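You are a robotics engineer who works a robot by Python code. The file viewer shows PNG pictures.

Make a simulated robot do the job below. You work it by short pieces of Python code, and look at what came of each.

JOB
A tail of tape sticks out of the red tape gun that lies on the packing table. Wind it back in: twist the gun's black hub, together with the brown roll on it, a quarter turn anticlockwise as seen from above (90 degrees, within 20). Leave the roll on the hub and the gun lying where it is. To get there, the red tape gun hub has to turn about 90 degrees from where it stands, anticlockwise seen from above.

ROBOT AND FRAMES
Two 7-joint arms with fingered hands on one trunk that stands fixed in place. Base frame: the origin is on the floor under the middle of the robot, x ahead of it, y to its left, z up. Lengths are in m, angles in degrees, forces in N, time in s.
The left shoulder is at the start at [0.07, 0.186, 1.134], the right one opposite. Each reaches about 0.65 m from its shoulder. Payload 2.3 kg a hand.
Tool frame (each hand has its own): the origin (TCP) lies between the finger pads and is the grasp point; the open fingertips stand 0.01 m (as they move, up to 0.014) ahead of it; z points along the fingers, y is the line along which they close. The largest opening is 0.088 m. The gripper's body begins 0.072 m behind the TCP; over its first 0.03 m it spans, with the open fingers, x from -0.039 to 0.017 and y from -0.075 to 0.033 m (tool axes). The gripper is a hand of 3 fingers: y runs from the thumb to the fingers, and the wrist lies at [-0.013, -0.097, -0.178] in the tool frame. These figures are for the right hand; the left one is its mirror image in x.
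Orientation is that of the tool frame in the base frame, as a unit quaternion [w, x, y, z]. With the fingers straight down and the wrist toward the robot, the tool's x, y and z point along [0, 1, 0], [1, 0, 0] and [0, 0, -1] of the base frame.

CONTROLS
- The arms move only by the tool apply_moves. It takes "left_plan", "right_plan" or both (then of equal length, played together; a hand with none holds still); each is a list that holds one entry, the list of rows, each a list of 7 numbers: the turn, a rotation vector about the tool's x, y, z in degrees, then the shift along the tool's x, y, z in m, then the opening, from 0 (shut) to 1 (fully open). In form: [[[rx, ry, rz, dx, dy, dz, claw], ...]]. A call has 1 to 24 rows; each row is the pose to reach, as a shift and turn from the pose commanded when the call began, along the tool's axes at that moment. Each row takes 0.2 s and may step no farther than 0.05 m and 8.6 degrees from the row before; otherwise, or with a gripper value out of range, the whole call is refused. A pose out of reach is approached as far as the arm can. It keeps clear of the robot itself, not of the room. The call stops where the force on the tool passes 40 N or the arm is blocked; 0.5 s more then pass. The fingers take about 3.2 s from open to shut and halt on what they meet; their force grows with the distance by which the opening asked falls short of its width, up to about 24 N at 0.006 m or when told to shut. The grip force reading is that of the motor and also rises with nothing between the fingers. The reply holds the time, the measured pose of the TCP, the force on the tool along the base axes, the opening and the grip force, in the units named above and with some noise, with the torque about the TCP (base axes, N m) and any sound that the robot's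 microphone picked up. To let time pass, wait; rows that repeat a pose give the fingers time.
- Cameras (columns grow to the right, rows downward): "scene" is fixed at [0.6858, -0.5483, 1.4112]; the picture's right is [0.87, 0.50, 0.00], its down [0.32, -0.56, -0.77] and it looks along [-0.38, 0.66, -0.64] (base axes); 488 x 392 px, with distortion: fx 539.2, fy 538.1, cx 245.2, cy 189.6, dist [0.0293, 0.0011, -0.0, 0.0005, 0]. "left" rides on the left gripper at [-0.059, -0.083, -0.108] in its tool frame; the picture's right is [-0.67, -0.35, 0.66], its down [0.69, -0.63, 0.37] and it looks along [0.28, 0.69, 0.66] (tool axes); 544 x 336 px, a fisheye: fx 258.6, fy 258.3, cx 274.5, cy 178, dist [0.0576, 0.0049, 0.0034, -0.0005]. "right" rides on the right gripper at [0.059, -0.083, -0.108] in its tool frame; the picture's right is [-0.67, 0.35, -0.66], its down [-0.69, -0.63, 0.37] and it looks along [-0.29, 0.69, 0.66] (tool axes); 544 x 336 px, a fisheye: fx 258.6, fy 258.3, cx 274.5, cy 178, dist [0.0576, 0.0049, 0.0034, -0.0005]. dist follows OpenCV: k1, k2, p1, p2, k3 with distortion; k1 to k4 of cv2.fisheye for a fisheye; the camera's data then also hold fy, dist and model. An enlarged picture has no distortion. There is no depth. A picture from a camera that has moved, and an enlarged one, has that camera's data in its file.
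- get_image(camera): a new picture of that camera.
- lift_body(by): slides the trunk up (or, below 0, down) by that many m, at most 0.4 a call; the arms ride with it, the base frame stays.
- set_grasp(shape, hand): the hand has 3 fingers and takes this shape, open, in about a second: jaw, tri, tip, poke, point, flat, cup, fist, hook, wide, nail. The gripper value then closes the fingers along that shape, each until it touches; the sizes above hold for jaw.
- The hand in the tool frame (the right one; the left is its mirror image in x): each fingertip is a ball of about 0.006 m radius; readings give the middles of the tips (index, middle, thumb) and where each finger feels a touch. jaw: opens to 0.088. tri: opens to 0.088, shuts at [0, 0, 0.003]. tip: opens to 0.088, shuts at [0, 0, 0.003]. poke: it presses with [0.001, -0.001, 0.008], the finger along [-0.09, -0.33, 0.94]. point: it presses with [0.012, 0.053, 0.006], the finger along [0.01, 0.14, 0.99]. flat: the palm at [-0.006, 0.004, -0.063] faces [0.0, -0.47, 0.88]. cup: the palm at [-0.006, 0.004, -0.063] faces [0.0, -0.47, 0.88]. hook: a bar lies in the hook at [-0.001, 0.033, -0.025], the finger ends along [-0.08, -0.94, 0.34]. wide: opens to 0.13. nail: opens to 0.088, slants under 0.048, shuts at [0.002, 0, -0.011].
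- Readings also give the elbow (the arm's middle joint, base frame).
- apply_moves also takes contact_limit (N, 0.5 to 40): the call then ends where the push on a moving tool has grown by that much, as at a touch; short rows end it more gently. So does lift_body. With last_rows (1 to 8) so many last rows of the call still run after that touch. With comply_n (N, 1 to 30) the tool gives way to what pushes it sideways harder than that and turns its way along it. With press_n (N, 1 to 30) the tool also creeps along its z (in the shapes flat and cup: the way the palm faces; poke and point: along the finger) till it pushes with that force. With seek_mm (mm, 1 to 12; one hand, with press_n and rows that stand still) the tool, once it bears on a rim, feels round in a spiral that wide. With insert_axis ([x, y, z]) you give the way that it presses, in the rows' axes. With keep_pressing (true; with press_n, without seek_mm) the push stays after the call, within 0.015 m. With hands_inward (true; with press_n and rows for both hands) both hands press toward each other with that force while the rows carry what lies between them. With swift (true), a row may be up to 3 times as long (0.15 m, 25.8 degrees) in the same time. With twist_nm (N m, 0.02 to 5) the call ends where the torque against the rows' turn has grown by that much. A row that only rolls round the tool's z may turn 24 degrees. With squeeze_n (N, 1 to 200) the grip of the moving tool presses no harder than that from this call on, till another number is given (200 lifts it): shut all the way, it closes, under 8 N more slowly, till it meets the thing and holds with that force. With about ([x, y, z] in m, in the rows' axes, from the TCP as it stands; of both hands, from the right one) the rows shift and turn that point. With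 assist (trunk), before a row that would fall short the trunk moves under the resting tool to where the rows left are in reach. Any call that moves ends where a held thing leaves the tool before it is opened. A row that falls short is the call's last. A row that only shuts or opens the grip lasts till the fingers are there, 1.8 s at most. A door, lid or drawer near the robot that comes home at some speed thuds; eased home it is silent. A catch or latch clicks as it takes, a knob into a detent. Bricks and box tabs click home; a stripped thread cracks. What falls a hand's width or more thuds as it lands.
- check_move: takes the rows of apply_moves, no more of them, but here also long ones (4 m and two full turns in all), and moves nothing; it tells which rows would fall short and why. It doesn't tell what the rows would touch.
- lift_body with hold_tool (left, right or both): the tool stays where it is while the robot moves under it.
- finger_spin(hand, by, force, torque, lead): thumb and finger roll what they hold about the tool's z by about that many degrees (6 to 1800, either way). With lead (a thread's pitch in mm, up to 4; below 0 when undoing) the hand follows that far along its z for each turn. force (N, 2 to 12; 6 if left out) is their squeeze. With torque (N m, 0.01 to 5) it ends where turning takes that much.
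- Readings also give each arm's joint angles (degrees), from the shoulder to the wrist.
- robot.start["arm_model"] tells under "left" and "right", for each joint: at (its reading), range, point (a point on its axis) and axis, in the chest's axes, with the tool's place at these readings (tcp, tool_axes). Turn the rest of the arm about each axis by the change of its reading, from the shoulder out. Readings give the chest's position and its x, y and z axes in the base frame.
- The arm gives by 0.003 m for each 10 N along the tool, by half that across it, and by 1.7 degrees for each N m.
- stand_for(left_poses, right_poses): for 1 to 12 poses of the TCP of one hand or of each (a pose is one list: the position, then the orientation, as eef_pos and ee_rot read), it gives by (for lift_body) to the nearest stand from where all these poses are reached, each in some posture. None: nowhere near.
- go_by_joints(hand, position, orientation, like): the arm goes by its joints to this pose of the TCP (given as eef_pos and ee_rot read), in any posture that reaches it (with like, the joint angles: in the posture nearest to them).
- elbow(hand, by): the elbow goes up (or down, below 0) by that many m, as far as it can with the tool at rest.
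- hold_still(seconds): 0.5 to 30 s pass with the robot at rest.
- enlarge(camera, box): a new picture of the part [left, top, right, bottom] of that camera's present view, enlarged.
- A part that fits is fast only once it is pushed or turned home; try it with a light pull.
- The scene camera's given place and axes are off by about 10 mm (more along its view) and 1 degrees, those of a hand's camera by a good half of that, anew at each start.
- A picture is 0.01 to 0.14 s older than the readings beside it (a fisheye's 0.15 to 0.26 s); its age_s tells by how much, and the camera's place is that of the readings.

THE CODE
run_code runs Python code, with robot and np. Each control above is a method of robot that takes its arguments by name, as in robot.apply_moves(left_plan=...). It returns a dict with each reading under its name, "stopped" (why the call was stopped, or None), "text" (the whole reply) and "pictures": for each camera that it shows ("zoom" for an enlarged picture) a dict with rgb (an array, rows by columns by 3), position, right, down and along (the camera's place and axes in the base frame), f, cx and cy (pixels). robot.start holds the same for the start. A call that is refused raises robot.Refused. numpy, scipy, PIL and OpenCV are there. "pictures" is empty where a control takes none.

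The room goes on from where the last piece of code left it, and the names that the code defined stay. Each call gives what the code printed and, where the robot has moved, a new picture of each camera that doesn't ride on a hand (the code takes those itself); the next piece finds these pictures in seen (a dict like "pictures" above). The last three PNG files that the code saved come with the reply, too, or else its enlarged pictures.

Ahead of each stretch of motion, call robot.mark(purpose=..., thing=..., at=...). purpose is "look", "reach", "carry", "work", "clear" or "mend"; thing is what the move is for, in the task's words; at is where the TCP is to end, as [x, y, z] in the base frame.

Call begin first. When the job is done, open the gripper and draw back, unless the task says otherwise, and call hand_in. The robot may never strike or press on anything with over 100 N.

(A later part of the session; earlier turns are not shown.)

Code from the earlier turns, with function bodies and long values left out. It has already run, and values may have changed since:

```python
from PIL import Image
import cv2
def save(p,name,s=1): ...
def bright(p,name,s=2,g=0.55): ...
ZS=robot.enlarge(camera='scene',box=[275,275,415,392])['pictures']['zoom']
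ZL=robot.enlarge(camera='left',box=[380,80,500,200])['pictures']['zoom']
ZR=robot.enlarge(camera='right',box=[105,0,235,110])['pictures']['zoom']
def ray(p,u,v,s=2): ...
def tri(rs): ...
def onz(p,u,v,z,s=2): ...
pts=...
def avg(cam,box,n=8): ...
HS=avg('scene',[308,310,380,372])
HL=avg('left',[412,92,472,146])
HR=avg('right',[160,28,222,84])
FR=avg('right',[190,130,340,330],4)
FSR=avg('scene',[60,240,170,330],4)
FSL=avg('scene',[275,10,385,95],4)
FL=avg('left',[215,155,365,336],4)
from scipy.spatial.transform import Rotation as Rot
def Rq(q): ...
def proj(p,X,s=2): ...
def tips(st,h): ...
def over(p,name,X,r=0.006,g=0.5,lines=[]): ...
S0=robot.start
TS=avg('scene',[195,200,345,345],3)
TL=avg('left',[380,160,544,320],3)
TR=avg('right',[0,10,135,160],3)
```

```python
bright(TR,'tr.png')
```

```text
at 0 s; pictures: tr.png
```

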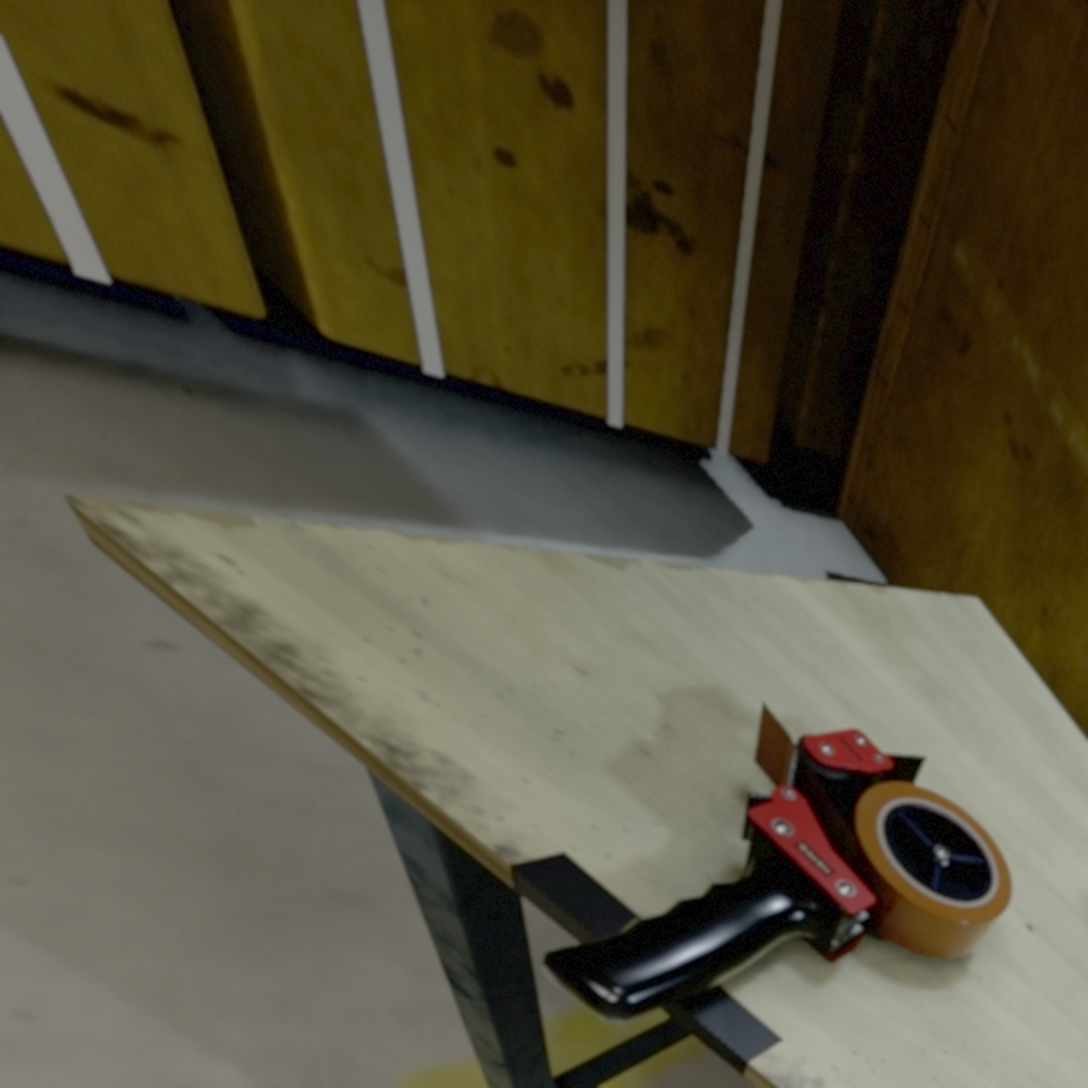

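```python
from scipy.optimize import least_squares
obs=[] # (cam, pic, name, uv, sigma_px)
for k,v in pts.items():
    for c,p,uv in zip('SLR',(ZS,ZL,ZR),v): obs.append((c,p,k,uv,2))
tp={'c1':[(695,72),(80,698),(66,495)],'p1':[(526,427),(394,417),(563,853)],'p2':[(306,741),(734,194),(781,1040)],'p3':[(459,397),(453,467),(511,867)],'p4':[(234,706),(820,237),(745,1064)]}
for k,v in tp.items():
    for c,p,uv in zip('SLR',(TS,TL,TR),v): obs.append((c,p,k,uv,2))
obs+=[('L',ZL,'spot',(404,265),2),('R',ZR,'spot',(1042,867),2)]
tr_,tl_=tips(S0,'right'),tips(S0,'left')
known=[('R',FR,tr_[0],(650,176),5),('R',FR,tr_[1],(711,249),5),('R',FR,tr_[2],(320,870),10),
('L',FL,tl_[0],(408,174),5),('L',FL,tl_[1],(345,241),5),('L',FL,tl_[2],(732,945),10),
('S',FSR,tr_[2],(128,255),8),('S',FSR,tr_[1],(683,622),8),('S',FSL,tl_[2],(168,443),7),('S',FSL,tl_[0],(742,609),7)]
def corr(p,e):
    B=np.stack([p['right'],p['down'],p['along']],1)
    q=dict(p);q['position']=p['position']+B@e[:3]
    B2=B@Rot.from_rotvec(e[3:]).as_matrix();q['right'],q['down'],q['along']=B2.T
    return q
def BA():
    names=sorted({o[2] for o in obs})
    X0=[tri([ray(o[1],*o[3]) for o in obs if o[2]==n])[0] for n in names]
    def res(x):
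        E=dict(zip('SLR',x[:18].reshape(3,6)));X=dict(zip(names,x[18:].reshape(-1,3)));r=[]
        for c,p,k,uv,s in obs: r+=list((proj(corr(p,E[c]),X[k])-uv)/s)
        for c,p,P,uv,s in known: r+=list((proj(corr(p,E[c]),P)-uv)/s)
        for c,k in zip('SLR',(1,.6,.6)): r+=list(E[c]/(k*np.array([.01,.01,.015,.0175,.0175,.0175])))
        for g in (['c1','p1','p2','p3','p4','spot'],['A','B'],['T1','T2'],['pin','T3']):
            zz=np.array([X[k][2] for k in g]);r+=list((zz-zz.mean())/0.0004)
        return np.array(r)
    s=least_squares(res,np.r_[np.zeros(18),np.ravel(X0)],x_scale=0.01,loss='soft_l1')
    E=dict(zip('SLR',s.x[:18].reshape(3,6)));X=dict(zip(names,s.x[18:].reshape(-1,3)))
    sd=np.sqrt(np.diag(np.linalg.inv(s.jac.T@s.jac)))[18:].reshape(-1,3)
    for c in E: print(c,E[c][:3],np.degrees(E[c][3:]))
    for n,d in zip(names,sd): print(n,X[n],d)
    print('rms',np.sqrt(np.mean(s.fun**2)),'max',np.abs(s.fun).max(),np.argmax(np.abs(s.fun))//2)
    print(s.fun[2*len(obs):2*len(obs)+2*len(known)].round(1))
    return E,X
E,X=BA()
```

```text
S [ 0.0048 -0.0115 -0.0157] [ 0.4306 -0.3486 -0.1299]
L [-0.0047 -0.0129 -0.0084] [-0.2316  0.2069 -0.5473]
R [0.0059 0.0029 0.0001] [-0.403  -0.557  -0.8468]
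A [ 0.5064 -0.0727  0.8152] [0.0011 0.0008 0.0013]
B [ 0.5075 -0.1138  0.8152] [0.001  0.0008 0.0013]
T1 [ 0.5735 -0.0389  0.8198] [0.0012 0.001  0.0015]
T2 [ 0.6028 -0.0388  0.8207] [0.0012 0.0011 0.0016]
T3 [ 0.6033 -0.0517  0.8205] [0.0012 0.001  0.0016]
c1 [0.4175 0.151  0.7574] [0.0016 0.0019 0.0018]
flap [ 0.6473 -0.057   0.8197] [0.0013 0.0011 0.0016]
hub [ 0.5899 -0.1185  0.8181] [0.0011 0.0009 0.0015]
p1 [ 0.441  -0.0195  0.7573] [0.0013 0.0012 0.0018]
p2 [ 0.4413 -0.1486  0.7574] [0.0012 0.001  0.0017]
p3 [ 0.4179 -0.0196  0.7573] [0.0013 0.0012 0.0018]
p4 [ 0.4181 -0.1488  0.7573] [0.0013 0.001  0.0017]
pin [ 0.5261 -0.0572  0.8169] [0.0011 0.0009 0.0014]
spot [ 0.6859 -0.1793  0.7573] [0.0022 0.0013 0.0018]
tail [ 0.5651 -0.0028  0.8152] [0.0012 0.0011 0.0015]
rms 0.7453880877241348 max 4.552492145878384 68
[ 0.4  1.1 -0.3 -0.9  0.3  0.7 -0.2  1.1  0.4 -0.6 -0.3 -0.4  0.5  0.4
  0.4 -0.1 -0.2 -0.3 -0.2 -0.5]
at 0 s; pictures: none, as the robot has not moved
```

```python
import inspect
def BA(groups=(['c1','p1','p2','p3','p4','spot'],),verbose=True):
    names=sorted({o[2] for o in obs})
    X0=[tri([ray(o[1],*o[3]) for o in obs if o[2]==n])[0] for n in names]
    def res(x):
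        E=dict(zip('SLR',x[:18].reshape(3,6)));X=dict(zip(names,x[18:].reshape(-1,3)));r=[]
        for c,p,k,uv,s in obs: r+=list((proj(corr(p,E[c]),X[k])-uv)/s)
        for c,p,P,uv,s in known: r+=list((proj(corr(p,E[c]),P)-uv)/s)
        for c,k in zip('SLR',(1,.6,.6)): r+=list(E[c]/(k*np.array([.01,.01,.015,.0175,.0175,.0175])))
        for g in groups:
            zz=np.array([X[k][2] for k in g]);r+=list((zz-zz.mean())/0.0004)
        return np.array(r)
    s=least_squares(res,np.r_[np.zeros(18),np.ravel(X0)],x_scale=0.01,loss='soft_l1')
    E=dict(zip('SLR',s.x[:18].reshape(3,6)));X=dict(zip(names,s.x[18:].reshape(-1,3)))
    sd=np.sqrt(np.diag(np.linalg.inv(s.jac.T@s.jac)))[18:].reshape(-1,3)
    for c in E: print(c,E[c][:3],np.degrees(E[c][3:]))
    for n,d in zip(names,sd): print(n,X[n],d)
    print('rms',np.sqrt(np.mean(s.fun**2)),'max',np.abs(s.fun).max(),np.argmax(np.abs(s.fun))//2)
    return E,X
sp={'s1':[(592,177),None,(313,311)],'s2':[None,None,None],'s3':[None,(402,377),(868,627)]}
for k,v in sp.items():
    for c,p,uv in zip('SLR',(HS,HL,HR),v):
        if uv: obs.append((c,p,k,uv,4))
E,X=BA()
# white core ring: edge points
def ring(p):
    a=p['rgb'];g=cv2.GaussianBlur(a[...,2].astype(np.float32),(0,0),1.0)
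    return g
def edges(p,c,C,r0,r1,sign,ch=2,n=72):
    q=corr(p,E[c]);g=cv2.GaussianBlur(p['rgb'][...,ch].astype(np.float32),(0,0),1.0);out=[]
    from scipy.ndimage import map_coordinates
    for a in np.linspace(0,2*np.pi,n,endpoint=False):
        rr=np.linspace(r0,r1,120);P=C+np.outer(rr,[np.cos(a),np.sin(a),0]);uv=proj(q,P,1)
        if uv.min()<1 or uv[:,0].max()>g.shape[1]-2 or uv[:,1].max()>g.shape[0]-2: continue
        v=map_coordinates(g,[uv[:,1],uv[:,0]],order=3);d=np.gradient(v)*sign;i=np.argmax(d);out.append(uv[i])
    return q,np.array(out)
def fitcirc(sets,C0,r0):
    def res(x):
        n=np.array([x[4],x[5],1.]);n/=np.linalg.norm(n);r=[]
        for q,uv in sets:
            for u in uv:
                o,d=ray(q,*u,1);P=o+d*((x[:3]-o)@n)/(d@n);r.append(np.linalg.norm(P-x[:3])-x[3])
        return np.array(r)/0.0002
    s=least_squares(res,np.r_[C0,r0,0,0],loss='cauchy',x_scale=0.01);return s.x,np.median(np.abs(s.fun))*0.2
C=X['hub']-[0,0,0.002]
print('core outer',fitcirc([edges(p,c,C,0.036,0.046,-1) for c,p in zip('SLR',(HS,HL,HR))],C,0.041))
print('core inner',fitcirc([edges(p,c,C,0.034,0.043,1) for c,p in zip('SLR',(HS,HL,HR))],C,0.038))
```

```text
S [ 0.0033 -0.0123 -0.0156] [ 0.3654 -0.2201 -0.2091]
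L [-0.0044 -0.0124 -0.0087] [-0.0426  0.1124 -0.6069]
R [0.0055 0.0033 0.0001] [-0.3009 -0.3971 -0.7282]
A [ 0.5071 -0.0729  0.8157] [0.001  0.0008 0.0013]
B [ 0.5081 -0.1141  0.8159] [0.001  0.0008 0.0013]
T1 [ 0.5742 -0.0391  0.8202] [0.0012 0.001  0.0014]
T2 [ 0.6033 -0.0394  0.8221] [0.0012 0.001  0.0015]
T3 [ 0.6038 -0.0523  0.822 ] [0.0012 0.001  0.0015]
c1 [0.4186 0.1505 0.758 ] [0.0016 0.0019 0.0018]
flap [ 0.6479 -0.0574  0.8208] [0.0013 0.0011 0.0016]
hub [ 0.5904 -0.1188  0.819 ] [0.0011 0.0009 0.0014]
p1 [ 0.4419 -0.0198  0.7579] [0.0013 0.0012 0.0017]
p2 [ 0.4421 -0.1488  0.7579] [0.0012 0.001  0.0017]
p3 [ 0.4189 -0.0199  0.7579] [0.0013 0.0012 0.0017]
p4 [ 0.419  -0.149   0.7578] [0.0012 0.001  0.0017]
pin [ 0.5269 -0.0573  0.817 ] [0.0011 0.0009 0.0013]
s1 [ 0.5897 -0.0856  0.8161] [0.0012 0.001  0.0015]
s3 [ 0.6195 -0.1347  0.8184] [0.0014 0.0009 0.0016]
spot [ 0.687  -0.1799  0.758 ] [0.0022 0.0013 0.0017]
tail [ 0.5658 -0.0031  0.816 ] [0.0012 0.001  0.0015]
rms 0.43989623888005047 max 2.0616004614382963 61
core outer (array([ 0.5906, -0.1188,  0.8182,  0.0407, -0.0614, -0.0021]), np.float64(0.08737023381465148))
core inner (array([ 0.5906, -0.1188,  0.8183,  0.0381, -0.0587, -0.0021]), np.float64(0.11075960900051862))
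at 0 s; pictures: none, as the robot has not moved
```

```python
C=np.array([0.5906,-0.1188,0.8182]);N=np.array([-0.060,-0.002,1]);N/=np.linalg.norm(N)
U=np.cross([0,1,0],N);U/=np.linalg.norm(U);V=np.cross(N,U)
def top(p,c,half=0.075,n=750,dz=0,g=0.45,grid=True,Cc=None):
    Cc=C if Cc is None else Cc
    q=corr(p,E[c]);t=(np.arange(n)+.5)/n*2*half-half
    P=Cc+dz*N+t[None,:,None]*U-t[:,None,None]*V
    uv=proj(q,P,1).astype(np.float32)
    a=cv2.remap(((np.asarray(p['rgb'])/255.)**g*255).astype(np.uint8),uv[...,0],uv[...,1],cv2.INTER_CUBIC)
    if grid:
        for r in np.arange(0.01,half,0.01): cv2.circle(a,(n//2,n//2),int(round(r/half*n/2)),(0,160,0),1)
    return a
Image.fromarray(np.hstack([top(ZS,'S',0.1),top(ZL,'L',0.1)])).save('top.png')
Image.fromarray(np.hstack([top(HS,'S',0.05,g=.33),top(HL,'L',0.05,g=.33)])).save('top2.png')
def plane(p,c,u,v,dz=0):
    o,d=ray(corr(p,E[c]),u,v);P=o+d*((C+dz*N-o)@N)/(d@N)-C;return round(np.hypot(P@U,P@V),4),round(np.degrees(np.arctan2(P@V,P@U)),1)
for uv in [(592,177),(170,427),(688,630)]: print('spoke',plane(HS,'S',*uv,-0.002))
for dz in (-0.015,-0.02,-0.025,-0.03): print('floor',dz,[plane(HS,'S',*uv,dz) for uv in [(450,248),(735,520),(260,320)]],[plane(HL,'L',*uv,dz) for uv in [(248,690),(640,420)]])
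```

```text
spoke (np.float64(0.0334), np.float64(91.7))
spoke (np.float64(0.0329), np.float64(-147.9))
spoke (np.float64(0.0323), np.float64(-28.2))
floor -0.015 [(np.float64(0.0305), np.float64(117.4)), (np.float64(0.0271), np.float64(18.4)), (np.float64(0.0298), np.float64(163.2))] [(np.float64(0.0272), np.float64(53.8)), (np.float64(0.031), np.float64(-73.0))]
floor -0.02 [(np.float64(0.0343), np.float64(116.4)), (np.float64(0.0276), np.float64(26.0)), (np.float64(0.0322), np.float64(157.9))] [(np.float64(0.0276), np.float64(47.6)), (np.float64(0.0338), np.float64(-70.0))]
floor -0.025 [(np.float64(0.0382), np.float64(115.5)), (np.float64(0.0285), np.float64(33.2)), (np.float64(0.0349), np.float64(153.3))] [(np.float64(0.0284), np.float64(41.6)), (np.float64(0.0367), np.float64(-67.4))]
floor -0.03 [(np.float64(0.042), np.float64(114.9)), (np.float64(0.0299), np.float64(39.8)), (np.float64(0.0377), np.float64(149.4))] [(np.float64(0.0295), np.float64(36.0)), (np.float64(0.0397), np.float64(-65.2))]
at 0 s; pictures: top.png, top2.png
```

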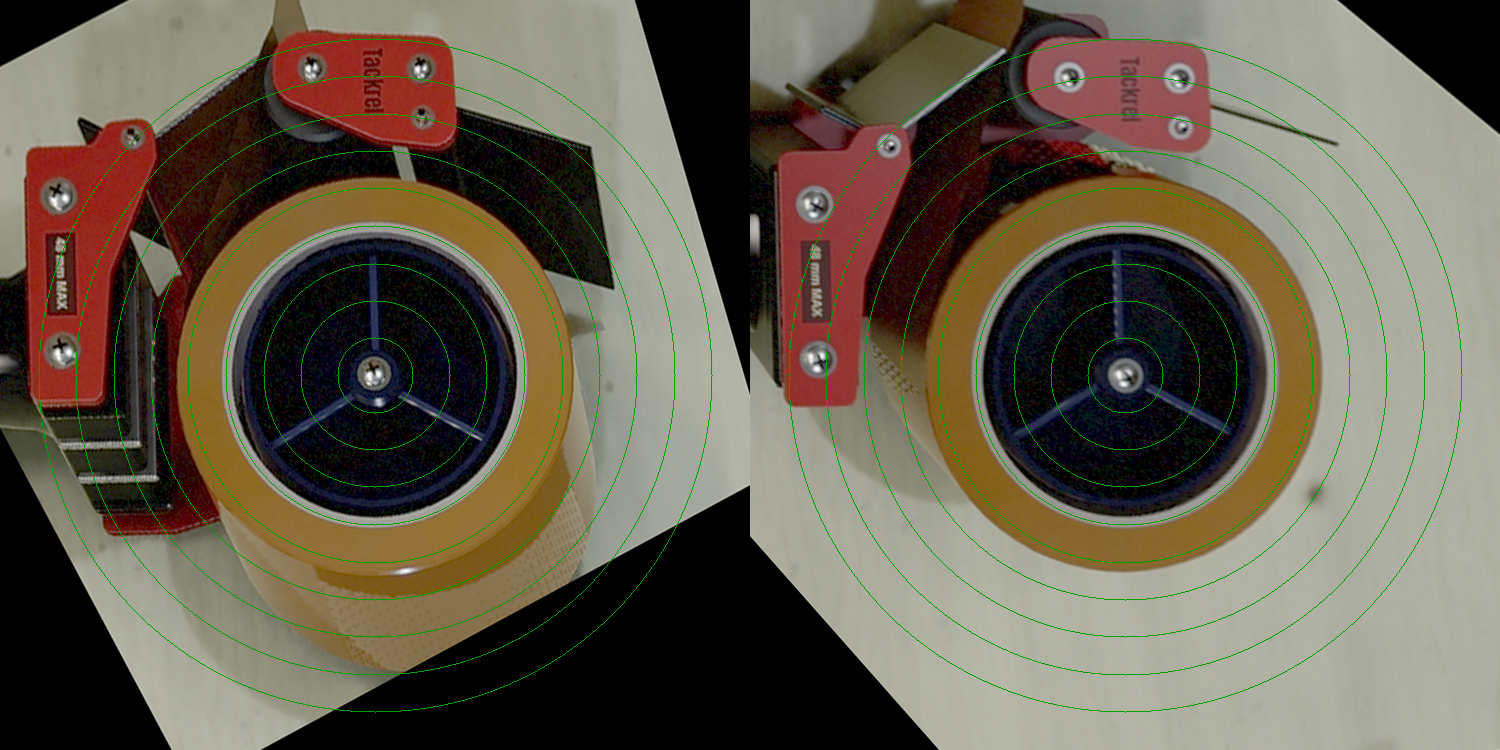

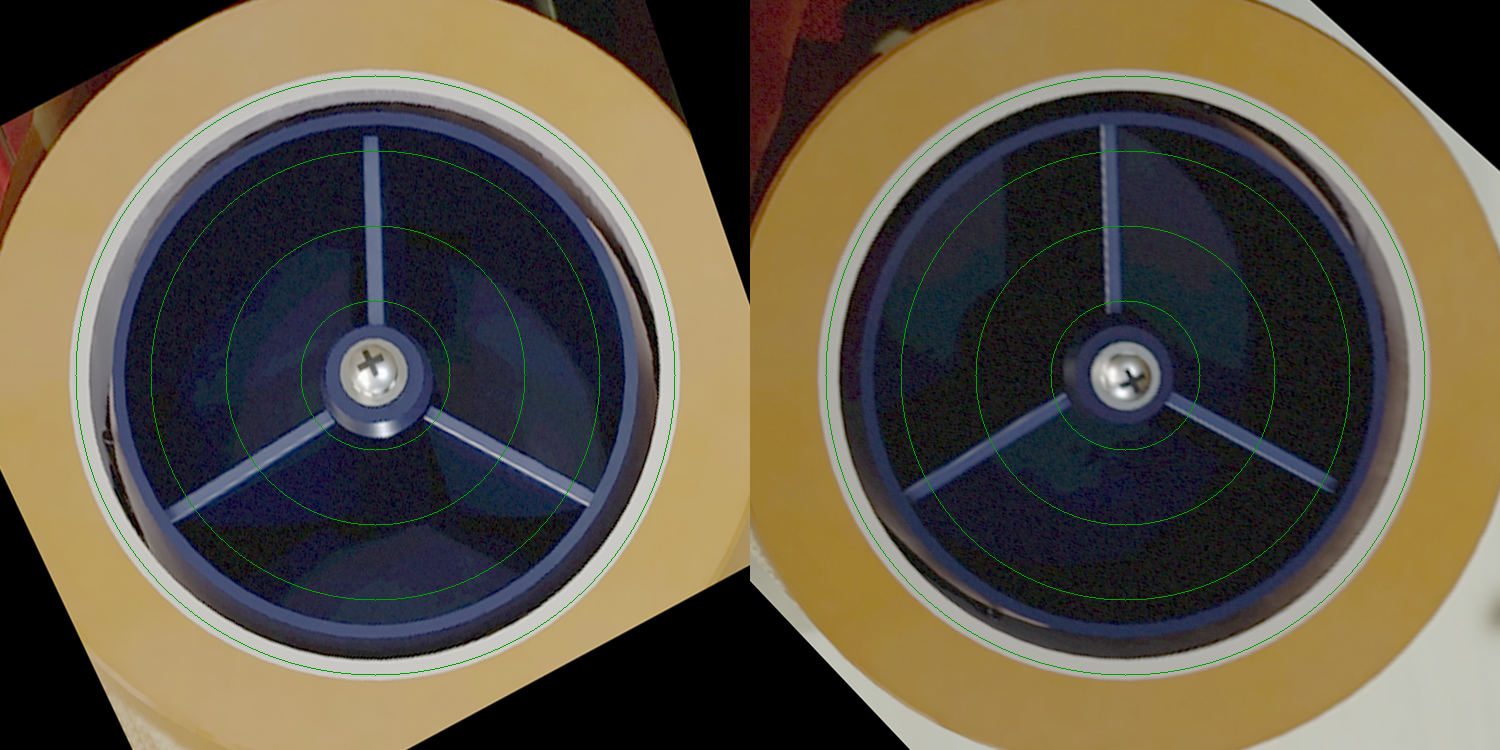

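```python
AM=S0['arm_model']['right'];at=np.array(AM['at']);rng=np.array(AM['range']);PT=np.array(AM['point']);AX=np.array(AM['axis']);AX/=np.linalg.norm(AX,axis=1)[:,None]
def fk(q,allp=False):
    R=np.eye(3);t=np.zeros(3);P=[]
    for i in range(7):
        P.append(R@PT[i]+t)
        Ri=Rot.from_rotvec(AX[i]*np.radians(q[i]-at[i])).as_matrix();t=t+R@(PT[i]-Ri@PT[i]);R=R@Ri
    out=(R@np.array(AM['tcp'])+t,R@np.array(AM['tool_axes']).T)
    return out+(np.array(P),) if allp else out
for e in (2,5,10,15,20,25,30,40,50):
    q=at.copy();q[3]=e;P=fk(q,True)[2];print(e,round(np.linalg.norm(P[5]-P[1]),4),end='; ')
CH=np.array(S0['chest position']);CA=np.array(S0['chest axes']).T
print('\nmodel tcp',CH+CA@np.array(AM['tcp']),S0['right_eef_pos'])
SH=CH+CA@PT[1]+(np.array(S0['right_eef_pos'])-(CH+CA@np.array(AM['tcp'])));print('shoulder',SH)
B=np.stack([U,V,N],1);R_dn=np.array([[0,1,0],[1,0,0],[0,0,-1.]]).T
def Rtool(yaw,pitch,roll):
    # pitch>0: fingers lean forward (wrist farther out along -y); roll>0: wrist toward tool -x
    return B@Rot.from_euler('z',yaw,degrees=True).as_matrix()@R_dn@Rot.from_euler('x',-pitch,degrees=True).as_matrix()@Rot.from_euler('y',roll,degrees=True).as_matrix()
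W=np.array([-0.013,-0.097,-0.178])
for y0 in (-58,):
  for pitch in (0,5,8,10,12,15,20):
    for roll in (5,10,15,20):
        ds=[];
        for y in (y0,y0+45,y0+90):
            w=C-0.006*N+Rtool(y,pitch,roll)@W;ds.append(np.linalg.norm((w-SH)[:2]))
        print(y0,pitch,roll,np.array(ds),round(w[2],3))
```

```text
2 0.4407; 5 0.4416; 10 0.4424; 15 0.4423; 20 0.4413; 25 0.4396; 30 0.437; 40 0.4293; 50 0.4183; 
model tcp [ 0.3524 -0.2826  0.9642] [0.3576, -0.285, 0.962]
shoulder [ 0.074  -0.1871  1.1318]
-58 0 5 [0.4517 0.4104 0.4394] 0.984
-58 0 10 [0.4372 0.4052 0.4481] 0.981
-58 0 15 [0.4231 0.4007 0.457 ] 0.977
-58 0 20 [0.4095 0.3969 0.466 ] 0.972
-58 5 5 [0.4487 0.3971 0.4275] 0.974
-58 5 10 [0.4341 0.392  0.4366] 0.971
-58 5 15 [0.42   0.3876 0.4461] 0.967
-58 5 20 [0.4064 0.3842 0.4557] 0.962
-58 8 5 [0.4472 0.3895 0.4208] 0.968
-58 8 10 [0.4326 0.3844 0.4302] 0.965
-58 8 15 [0.4184 0.3803 0.4399] 0.961
-58 8 20 [0.4049 0.377  0.4499] 0.956
-58 10 5 [0.4464 0.3847 0.4165] 0.963
-58 10 10 [0.4317 0.3796 0.4261] 0.96
-58 10 15 [0.4176 0.3755 0.436 ] 0.956
-58 10 20 [0.404  0.3724 0.4462] 0.951
-58 12 5 [0.4456 0.38   0.4124] 0.958
-58 12 10 [0.431  0.375  0.4221] 0.956
-58 12 15 [0.4168 0.3709 0.4323] 0.952
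-58 12 20 [0.4032 0.3679 0.4427] 0.947
-58 15 5 [0.4447 0.3733 0.4065] 0.951
-58 15 10 [0.43   0.3683 0.4165] 0.948
-58 15 15 [0.4158 0.3644 0.427 ] 0.944
-58 15 20 [0.4022 0.3616 0.4377] 0.939
-58 20 5 [0.4436 0.3631 0.3976] 0.937
-58 20 10 [0.4289 0.3581 0.408 ] 0.935
-58 20 15 [0.4146 0.3544 0.4189] 0.931
-58 20 20 [0.4009 0.3518 0.4302] 0.926
at 0 s; pictures: none, as the robot has not moved
```

```python
def quat(R): q=Rot.from_matrix(R).as_quat();return [float(q[3]),float(q[0]),float(q[1]),float(q[2])]
for pitch,roll in ((6,10),(8,11),(10,11),(12,12)):
    poses=[list(map(float,C-0.008*N))+quat(Rtool(y,pitch,roll)) for y in (-58,-35,-13,10,32,37)]+[list(map(float,C+0.03*N))+quat(Rtool(y,pitch,roll)) for y in (-58,35)]
    r=robot.stand_for(right_poses=poses);print(pitch,roll,r['text'])
OFF=np.array(S0['right_eef_pos'])-(CH+CA@np.array(AM['tcp']))
def ik(p,R,dz,q0):
    def res(q):
        t,Rr=fk(q);t=CH+[0,0,dz]+CA@t+OFF
        return np.r_[(t-p)*1000,np.degrees(Rot.from_matrix((CA@Rr).T@R).as_rotvec())*2,(q-q0)*0.01]
    s=least_squares(res,np.clip(q0,rng[:,0]+.1,rng[:,1]-.1),bounds=(rng[:,0],rng[:,1]));return s.x,np.abs(s.fun[:6]).max()
for dz in (-0.14,-0.17):
    q=at.copy()
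    for y in (-58,-35,-13,10,32):
        q,e=ik(C-0.008*N,Rtool(y,10,11),dz,q);print(dz,y,q.round(0),round(e,2),CH+[0,0,dz]+fk(q,True)[2][3])
```

```text
6 10 by: None
8 11 by: None
10 11 by: None
12 12 by: None
-0.14 -58 [ 98.  -7.  49.  38.  76.  71. -64.] 0.03 [ 0.2939 -0.1406  1.0113]
-0.14 -35 [106.   8.  47.  66.  65.  54. -65.] 0.0 [ 0.2928 -0.2004  1.0443]
-0.14 -13 [109.  18.  45.  73.  58.  35. -78.] 0.0 [ 0.285  -0.2393  1.051 ]
-0.14 10 [ 101.   27.   58.   66.   86.   21. -136.] 0.02 [ 0.2794 -0.2726  1.0234]
-0.14 32 [  88.   32.   84.   63.   90.   30. -172.] 13.42 [ 0.2744 -0.2872  0.9847]
-0.17 -58 [102.  -6.  50.  40.  78.  73. -67.] 0.03 [ 0.2924 -0.1432  0.9991]
-0.17 -35 [110.   9.  49.  67.  68.  56. -69.] 0.0 [ 0.2884 -0.2041  1.03  ]
-0.17 -13 [112.  19.  48.  74.  64.  37. -85.] 0.0 [ 0.2797 -0.2445  1.0342]
-0.17 10 [ 103.   29.   63.   67.   89.   27. -141.] 0.01 [ 0.2757 -0.2773  1.0033]
-0.17 32 [  90.   33.   88.   64.   90.   36. -172.] 13.71 [ 0.2736 -0.2894  0.9646]
at 0 s; pictures: scene
```

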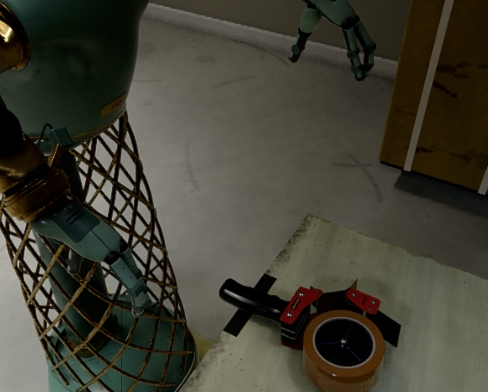

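```python
for pitch,roll in ((10,11),(15,12),(20,15),(25,15),(30,15)):
    out=[]
    for y in (-58,-45,-30,-13,10,22,32,45):
        r=robot.stand_for(right_poses=[list(map(float,C-0.008*N))+quat(Rtool(y,pitch,roll))])
        w=C-0.008*N+Rtool(y,pitch,roll)@W
        out.append((y,r['by'],round(float(np.linalg.norm((w-SH)[:2])),3)))
    print(pitch,roll,out)
```

```text
10 11 [(-58, None, 0.429), (-45, -0.2, 0.406), (-30, -0.2, 0.387), (-13, -0.2, 0.379), (10, -0.2, 0.393), (22, -0.2, 0.41), (32, None, 0.428), (45, None, 0.456)]
15 12 [(-58, None, 0.424), (-45, -0.2, 0.398), (-30, -0.2, 0.376), (-13, -0.2, 0.367), (10, -0.2, 0.382), (22, -0.2, 0.401), (32, None, 0.421), (45, None, 0.451)]
20 15 [(-58, -0.2, 0.415), (-45, -0.2, 0.386), (-30, -0.2, 0.363), (-13, -0.2, 0.354), (10, -0.2, 0.374), (22, -0.2, 0.396), (32, None, 0.419), (45, None, 0.453)]
25 15 [(-58, -0.2, 0.414), (-45, -0.2, 0.383), (-30, -0.2, 0.357), (-13, -0.2, 0.346), (10, -0.2, 0.365), (22, -0.2, 0.388), (32, -0.2, 0.412), (45, None, 0.448)]
30 15 [(-58, -0.2, 0.414), (-45, -0.2, 0.38), (-30, -0.2, 0.351), (-13, -0.2, 0.338), (10, -0.2, 0.356), (22, -0.2, 0.381), (32, -0.2, 0.406), (45, None, 0.444)]
at 0 s; pictures: scene
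```

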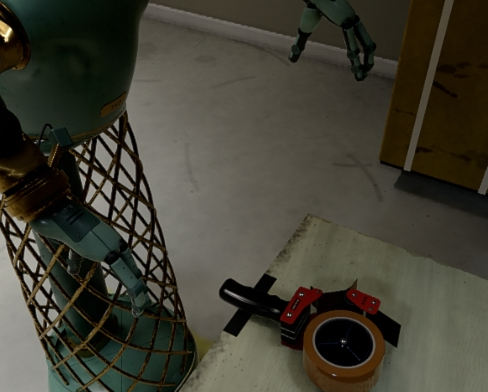

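```python
from scipy.spatial.transform import Slerp
cur={'p':np.array(S0['right_eef_pos']),'R':Rq(S0['right_ee_rot'])}
def rows(poses,g):
    out=[]
    for i,(p,R) in enumerate(poses):
        gi=g[i] if hasattr(g,'__len__') else g
        out.append([float(v) for v in np.r_[np.degrees(Rot.from_matrix(cur['R'].T@R).as_rotvec()),cur['R'].T@(p-cur['p']),gi]])
    return [out]
for dz in (0.17,):
  for pitch,roll in ((5,10),(8,11),(10,11),(15,13)):
    up=np.array([0,0,dz])
    ps=[(C+0.04*N+up,Rtool(-58,pitch,roll))]+[(C-0.008*N+up,Rtool(y,pitch,roll)) for y in np.arange(-58,40,7.5)]
    r=robot.check_move(right_plan=rows(ps,0.3));print(pitch,roll,r['text'],'\n')
```

```text
5 10 right hand would fall short: row 13, 14, 15 (row 13: joint 7 at its end (1 is at the shoulder); short by 0.001 m and 7.0 degrees; no clear posture reaches the last pose from here; it does with the tool turned by [-1.0, -15.0, -3.0] degrees about the base axes; with assist the robot looks for a place from which the rows are in reach)
right fingertips at the last pose, as now bent (base frame): [[0.624, -0.082, 0.986], [0.634, -0.092, 0.984], [0.552, -0.149, 0.973]] 

8 11 right hand would fall short: row 13, 14, 15 (row 13: joint 7 at its end (1 is at the shoulder); short by 0.001 m and 6.0 degrees; no clear posture reaches the last pose from here; it does with the tool turned by [-1.0, -15.0, -4.0] degrees about the base axes; with assist the robot looks for a place from which the rows are in reach)
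right fingertips at the last pose, as now bent (base frame): [[0.624, -0.083, 0.989], [0.633, -0.092, 0.986], [0.552, -0.149, 0.971]] 

10 11 every row is in reach
right fingertips at the last pose, as now bent (base frame): [[0.623, -0.083, 0.991], [0.633, -0.092, 0.988], [0.552, -0.149, 0.969]] 

15 13 every row is in reach
right fingertips at the last pose, as now bent (base frame): [[0.622, -0.083, 0.995], [0.633, -0.092, 0.992], [0.553, -0.148, 0.965]]
at 0 s; pictures: scene
```

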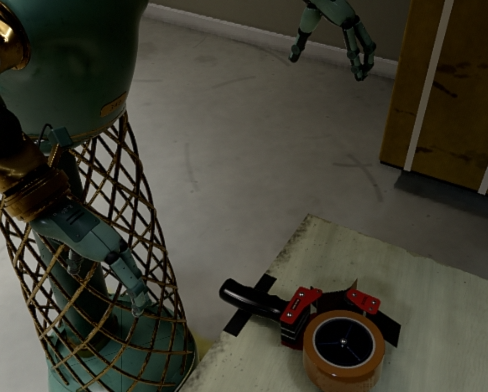

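```python
for dz in (0.09,0.12,0.15,0.18,0.21,0.24):
  for pitch,roll in ((8,11),(10,11),(10,13),(12,12)):
    up=np.array([0,0,dz])
    ps=[(C+0.04*N+up,Rtool(-58,pitch,roll))]+[(C-0.006*N+up,Rtool(y,pitch,roll)) for y in np.arange(-58,40,7.5)]+[(C+0.04*N+up,Rtool(36,pitch,roll))]
    r=robot.check_move(right_plan=rows(ps,0.3));print(dz,pitch,roll,r['text'].split('\n')[0][:150])
def ik2(p,R,dz,q0,j3):
    def res(q):
        t,Rr=fk(q);t=CH+[0,0,dz]+CA@t+OFF
        return np.r_[(t-p)*1000,np.degrees(Rot.from_matrix((CA@Rr).T@R).as_rotvec())*2,(q[2]-j3)*0.3]
    s=least_squares(res,np.clip(q0,rng[:,0]+.1,rng[:,1]-.1),bounds=(rng[:,0],rng[:,1]));return s.x,np.abs(s.fun[:6]).max()
for j3 in (-20,0,20,40):
    q=at.copy()
    for y in (-58,-35,-13,0,10,20,32):
        q,e=ik2(C-0.008*N,Rtool(y,10,11),-0.17,q,j3);print(j3,y,q.round(0),round(e,2))
```

```text
0.09 8 11 right hand would fall short: row 15 (row 15: the arm is stretched; short by 0.001 m and 7.0 degrees; another posture of the arm reaches the last pose;
0.09 10 11 right hand would fall short: row 15 (row 15: the arm is stretched; short by 0.0 m and 5.0 degrees; another posture of the arm reaches the last pose; w
0.09 10 13 right hand would fall short: row 15 (row 15: the arm is stretched; short by 0.001 m and 7.0 degrees; another posture of the arm reaches the last pose;
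0.09 12 12 right hand would fall short: row 15 (row 15: the arm is stretched; short by 0.001 m and 5.0 degrees; another posture of the arm reaches the last pose;
0.12 8 11 right hand would fall short: row 15 (row 15: the arm is stretched; short by 0.002 m and 4.0 degrees; another posture of the arm reaches the last pose;
0.12 10 11 every row is in reach
0.12 10 13 right hand would fall short: row 15 (row 15: the arm is stretched; short by 0.001 m and 5.0 degrees; another posture of the arm reaches the last pose;
0.12 12 12 every row is in reach
0.15 8 11 right hand would fall short: row 13, 14, 15, 16 (row 13: joint 7 at its end (1 is at the shoulder); short by 0.001 m and 6.0 degrees; another posture 
0.15 10 11 every row is in reach
0.15 10 13 right hand would fall short: row 15 (row 15: the arm is stretched; short by 0.001 m and 3.0 degrees; another posture of the arm reaches the last pose;
0.15 12 12 every row is in reach
0.18 8 11 right hand would fall short: row 13, 14, 15, 16 (row 13: joint 7 at its end (1 is at the shoulder); short by 0.0 m and 6.0 degrees; another posture of
0.18 10 11 right hand would fall short: row 13, 14, 15, 16 (row 13: joint 7 at its end (1 is at the shoulder); short by 0.001 m and 5.0 degrees; another posture 
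0.18 10 13 right hand would fall short: row 15 (row 15: the arm is stretched; short by 0.0 m and 3.0 degrees; another posture of the arm reaches the last pose; w
0.18 12 12 every row is in reach
0.21 8 11 right hand would fall short: row 15, 16 (row 15: the arm is stretched; short by 0.001 m and 4.0 degrees; the last pose is in reach with the trunk move
0.21 10 11 right hand would fall short: row 13, 14, 15, 16 (row 13: joint 7 at its end (1 is at the shoulder); short by 0.0 m and 6.0 degrees; another posture of
0.21 10 13 right hand would fall short: row 13, 14, 15, 16 (row 13: joint 7 at its end (1 is at the shoulder); short by 0.0 m and 7.0 degrees; the last pose is i
0.21 12 12 right hand would fall short: row 13, 14, 15, 16 (row 13: joint 7 at its end (1 is at the shoulder); short by 0.001 m and 5.0 degrees; another posture 
0.24 8 11 right hand would fall short: row 1, 13, 14, 15, 16 (row 1: the arm is stretched; short by 0.005 m and 1.0 degrees; the last pose is in reach with the 
0.24 10 11 right hand would fall short: row 15, 16 (row 15: the arm is stretched; short by 0.001 m and 3.0 degrees; the last pose is in reach with the trunk move
0.24 10 13 right hand would fall short: row 15, 16 (row 15: the arm is stretched; short by 0.0 m and 6.0 degrees; the last pose is in reach with the trunk moved 
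0.24 12 12 right hand would fall short: row 13, 14, 15, 16 (row 13: joint 7 at its end (1 is at the shoulder); short by 0.001 m and 6.0 degrees; the last pose is
-20 -58 [109. -23.  -5.  38. 138.  55. -75.] 0.83
-20 -35 [122. -23.  -9.  67. 136.  20. -82.] 0.47
-20 -13 [122. -23. -20.  74.  99. -11. -56.] 0.0
-20 0 [121. -17. -20.  72. 103. -22. -73.] 0.0
-20 10 [119. -12. -20.  67.  96. -30. -76.] 0.0
-20 20 [115.  -7. -20.  58.  87. -38. -76.] 0.0
-20 32 [108.  -2. -20.  41.  76. -50. -73.] 0.0
0 -58 [110. -22.   0.  40. 132.  55. -72.] 0.0
0 -35 [122. -18.  -0.  67. 119.  24. -72.] 0.0
0 -13 [125. -10.   0.  74.  81.   4. -56.] 0.0
0 0 [123.  -4.  -0.  72.  89.  -8. -79.] 0.0
0 10 [121.  -0.  -0.  67.  74. -17. -73.] 0.0
0 20 [117.   3.  -0.  58.  63. -27. -71.] 0.0
0 32 [109.   5.  -0.  41.  53. -43. -69.] 0.0
20 -58 [108. -15.  20.  40. 109.  62. -68.] 0.0
20 -35 [120.  -5.  20.  67.  93.  38. -65.] 0.0
20 -13 [122.   4.  20.  74.  77.  19. -72.] 0.0
20 0 [ 121.    9.   20.   72.   91.    7. -100.] 0.0
20 10 [119.  12.  20.  67.   6.  -7. -24.] 0.0
20 20 [115.  13.  20.  58.  25. -19. -51.] 0.0
20 32 [108.  12.  20.  41.  27. -38. -59.] 0.0
40 -58 [105.  -9.  40.  40.  88.  69. -66.] 0.0
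40 -35 [114.   5.  40.  67.  75.  51. -67.] 0.0
40 -13 [116.  16.  40.  74.  68.  32. -82.] 0.0
40 0 [ 115.   20.   40.   72.   79.   21. -105.] 0.0
40 10 [ 113.   22.   40.   67.  112.   15. -147.] 0.0
40 20 [ 107.   26.   53.   63.  121.   21. -172.] 2.82
40 32 [ 101.   31.   67.   65.  104.   25. -172.] 13.52
at 0 s; pictures: scene
```

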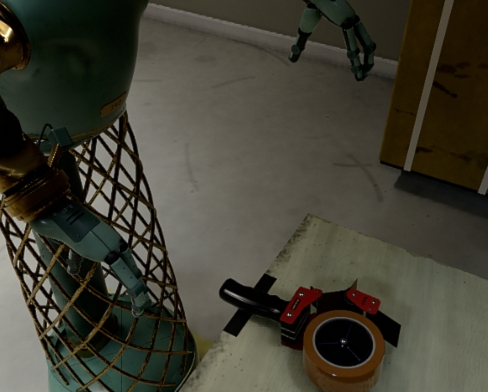

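```python
HOV=C+0.035*N
robot.mark(purpose='reach',thing='black hub of the red tape gun',at=[float(v) for v in HOV])
r=robot.set_grasp(shape='tip',hand='right');print(r['text'])
p=avg('scene',[30,190,190,335],3);over(corr(p,E['S']),'a.png',tips(r,'right'))
p=avg('right',[190,130,340,330],3);over(corr(p,E['R']),'b.png',tips(r,'right'))
```

```text
t: 0.9
left_eef_pos: [0.4435, 0.0969, 1.0869]
left_ee_rot: [-0.002, 0.707, 0.707, 0.0]
left_wrist_force: [-0.5, -0.2, 0.5]
left_ft_torque: [-0.01, 0.0, 0.05]
left_grip_width: 0.0876
left_finger_force: 0.0
left_shape: jaw
left_fingertips: [[-0.0043, 0.0486, 0.002], [0.009, 0.05, 0.0032], [-0.0001, -0.0501, 0.0012]]
left_joint angles: [149.5, 21.8, 44.5, 102.3, 106.8, 51.5, -114.1]
left_elbow: [0.1934, 0.2557, 1.3129]
right_eef_pos: [0.358, -0.2845, 0.9623]
right_ee_rot: [-0.001, 0.707, 0.707, 0.0]
right_wrist_force: [-1.3, -0.1, 0.1]
right_ft_torque: [-0.01, 0.04, 0.0]
right_grip_width: 0.0879
right_finger_force: 0.1
right_shape: tip
right_fingertips: [[0.0008, 0.0493, 0.002], [-0.0063, -0.0033, -0.0353], [-0.0002, -0.0501, 0.0013]]
right_joint angles: [162.8, 22.5, -23.9, 133.4, -34.8, 12.7, 2.5]
right_elbow: [0.1504, -0.2835, 1.3256]
trunk travel left (down, up): [-0.692, 0.148]
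chest position: [0.0034, 0.0002, 1.1343]
chest axes: [[1.0, 0.0001, -0.004], [-0.0001, 1.0, 0.0009], [0.004, -0.0009, 1.0]]
at 1 s; pictures: scene, a.png, b.png
```

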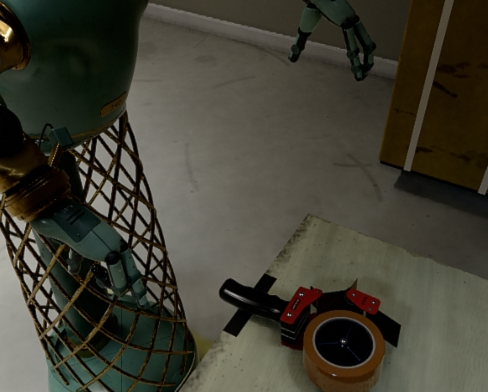

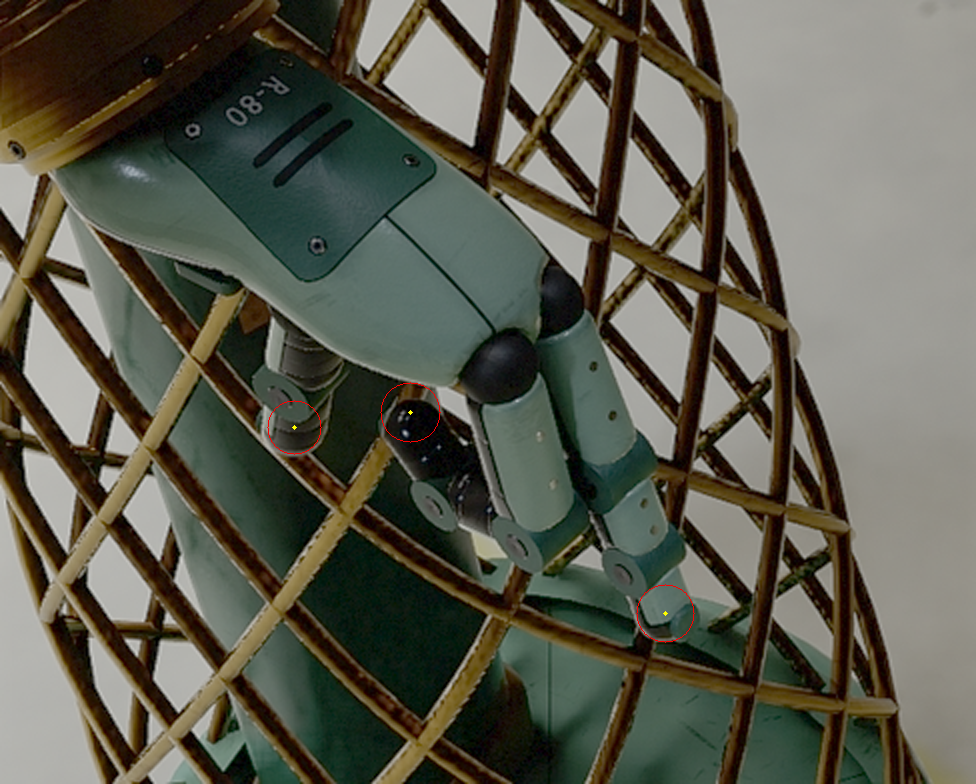

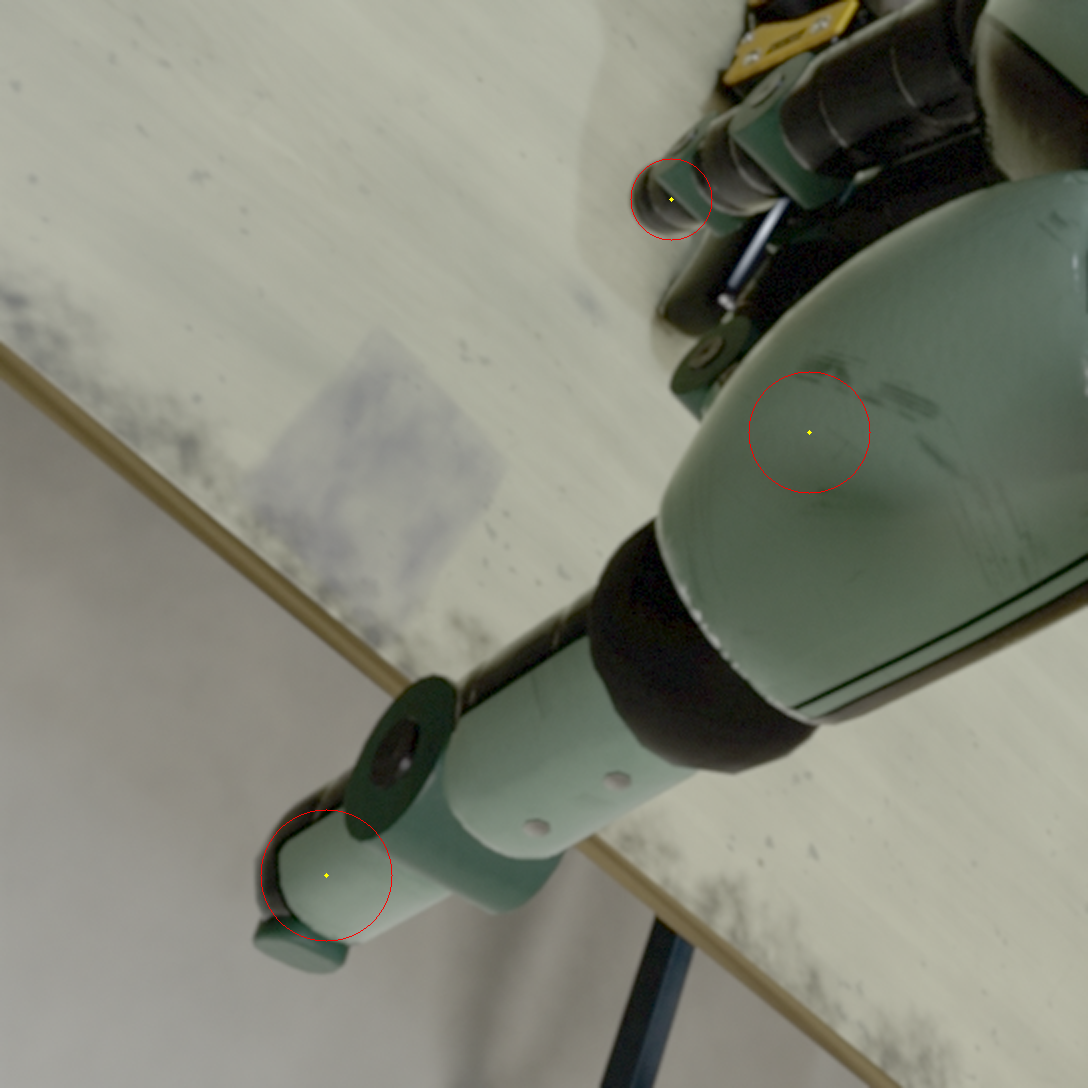

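```python
PI,RO,Y0=10,11,-58
DZ=0.14
def path(p1,R1,n,ease=True):
    sl=Slerp([0,1],Rot.from_matrix([cur['R'],R1]));out=[]
    for i in range(1,n+1):
        t=i/n
        if ease: t=0.5*t+0.5*(0.5-0.5*np.cos(np.pi*t))
        out.append((cur['p']+(p1-cur['p'])*t,sl(t).as_matrix()))
    return out
def brief(r):
    print('stopped:',r['stopped'])
    print('\n'.join(l for l in r['text'].split('\n') if not l.startswith('left_') and not l.startswith('chest axes')))
Rg=Rtool(Y0,PI,RO)
# midpoint of the tip balls (tool z +0.003) goes on the hub axis
def tcp_at(h,R,lat=0.0,Cc=None): 
    Cc=C if Cc is None else Cc
    x=R[:,0]-N*(R[:,0]@N);x/=np.linalg.norm(x)
    return Cc+h*N-R@np.array([0,0,0.003])-lat*x
HOV=tcp_at(0.028,Rg,0.001)
ps=path(HOV+[0,0,DZ],Rg,12)
rw=rows(ps,list(np.linspace(0.93,0.33,12)))
c=robot.check_move(right_plan=rw);print(c['text'])
if 'every row' in c['text']:
    robot.mark(purpose='reach',thing='black hub of the red tape gun',at=[float(v) for v in HOV])
    r=robot.apply_moves(right_plan=rw);brief(r)
    cur={'p':ps[-1][0],'R':Rg}
    if not r['stopped']:
        r=robot.lift_body(by=-DZ);brief(r);cur['p']=HOV
    print(HOV,quat(Rg))
    st1=r
    R1=robot.get_image(camera='right')['pictures']['right'];bright(R1,'r1.png')
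```

```text
every row is in reach
right fingertips at the last pose, as now bent (base frame): [[0.612, -0.159, 0.998], [0.568, -0.118, 1.021], [0.561, -0.076, 0.979]]
stopped: None
t: 4.7
right_eef_pos: [0.5896, -0.1186, 0.9903]
right_ee_rot: [0.065, 0.948, 0.278, 0.142]
right_wrist_force: [-0.3, 0.5, 0.7]
right_ft_torque: [-0.02, 0.0, -0.01]
right_grip_width: 0.0274
right_finger_force: 0.1
right_shape: tip
right_fingertips: [[-0.0003, 0.0194, 0.0021], [-0.0069, -0.003, -0.0391], [0.0001, -0.0198, 0.0015]]
right_joint angles: [112.3, -16.4, 14.6, 43.3, 116.0, 59.6, -68.2]
right_elbow: [0.2815, -0.114, 1.1953]
right joints allow a turn about the tool's z of: [0.0, -120.0]
trunk travel left (down, up): [-0.692, 0.148]
chest position: [0.0068, 0.0018, 1.1318]
stopped: None
t: 7.0
right_eef_pos: [0.5892, -0.1172, 0.8508]
right_ee_rot: [0.065, 0.947, 0.28, 0.143]
right_wrist_force: [-0.1, -0.1, -0.2]
right_ft_torque: [-0.01, 0.0, -0.02]
right_grip_width: 0.0299
right_finger_force: 0.0
right_shape: tip
right_fingertips: [[0.0001, 0.0201, 0.0033], [-0.0066, -0.0028, -0.04], [0.0001, -0.0211, 0.0026]]
right_joint angles: [112.0, -16.8, 13.4, 42.8, 117.3, 59.1, -68.6]
right_elbow: [0.2809, -0.1162, 1.054]
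trunk travel left (down, up): [-0.552, 0.288]
chest position: [0.0047, 0.0007, 0.9946]
[ 0.5872 -0.1193  0.8489] [0.06452702127970966, 0.9470476878858196, 0.27943083146432335, 0.14441381797476302]
at 7 s; pictures: scene, r1.png
```

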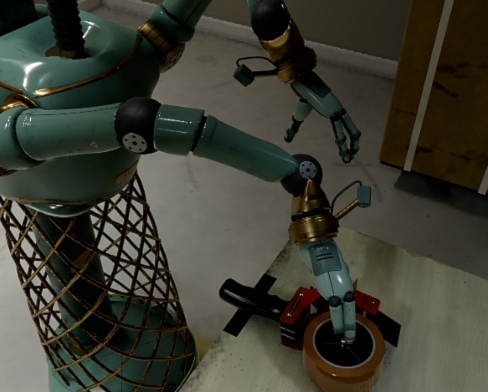

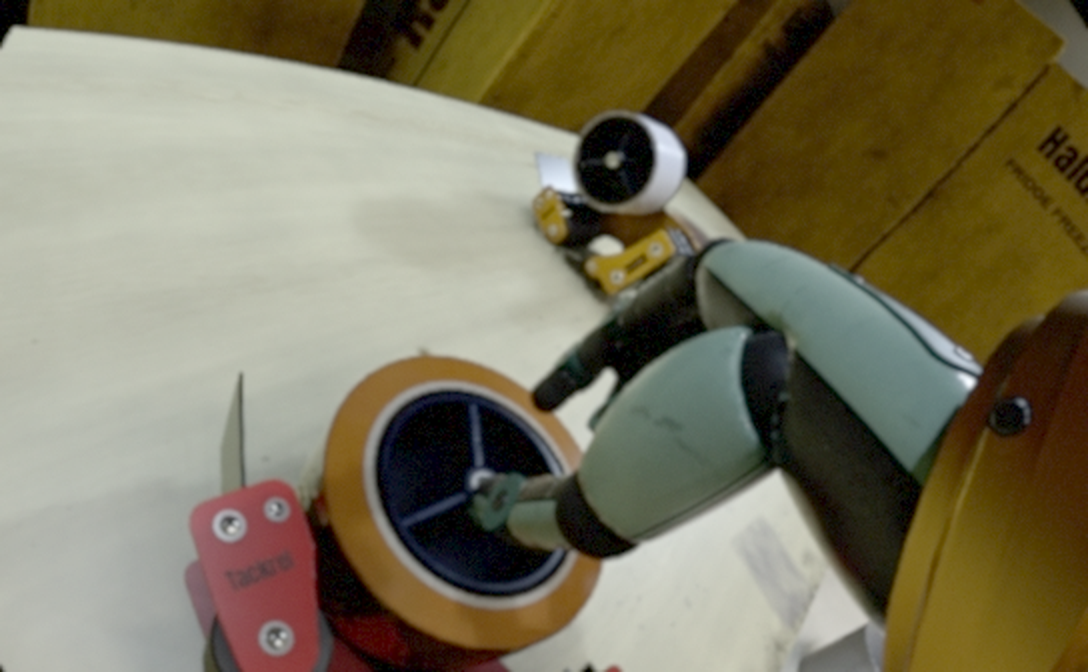

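```python
def circ(r,h=0,Cc=None):
    Cc=C if Cc is None else Cc
    a=np.linspace(0,2*np.pi,90);return Cc+h*N+r*(np.outer(np.cos(a),U)+np.outer(np.sin(a),V))
def spk(a0,Cc=None):
    Cc=C if Cc is None else Cc
    return [np.array([Cc-0.002*N+r*(np.cos(np.radians(a))*U+np.sin(np.radians(a))*V) for r in (0.008,0.033)]) for a in (a0,a0+120,a0+240)]
A1=avg('right',[140,160,320,335],4);A2=avg('scene',[295,270,395,375],4)
L1=robot.get_image(camera='left')['pictures']['left']
over(corr(A1,E['R']),'a.png',tips(st1,'right'),lines=[circ(0.0407),circ(0.053)]+spk(92),g=0.42)
over(corr(A2,E['S']),'b.png',tips(st1,'right'),lines=[circ(0.0407),circ(0.053)]+spk(92),g=0.42)
bright(L1,'c.png')
print(A1['position'],np.array(st1['right_eef_pos'])+Rq(st1['right_ee_rot'])@[0.059,-0.083,-0.108])
```

```text
[ 0.5622 -0.0102  0.9502] [ 0.5609 -0.0109  0.9504]
at 7 s; pictures: a.png, b.png, c.png
```

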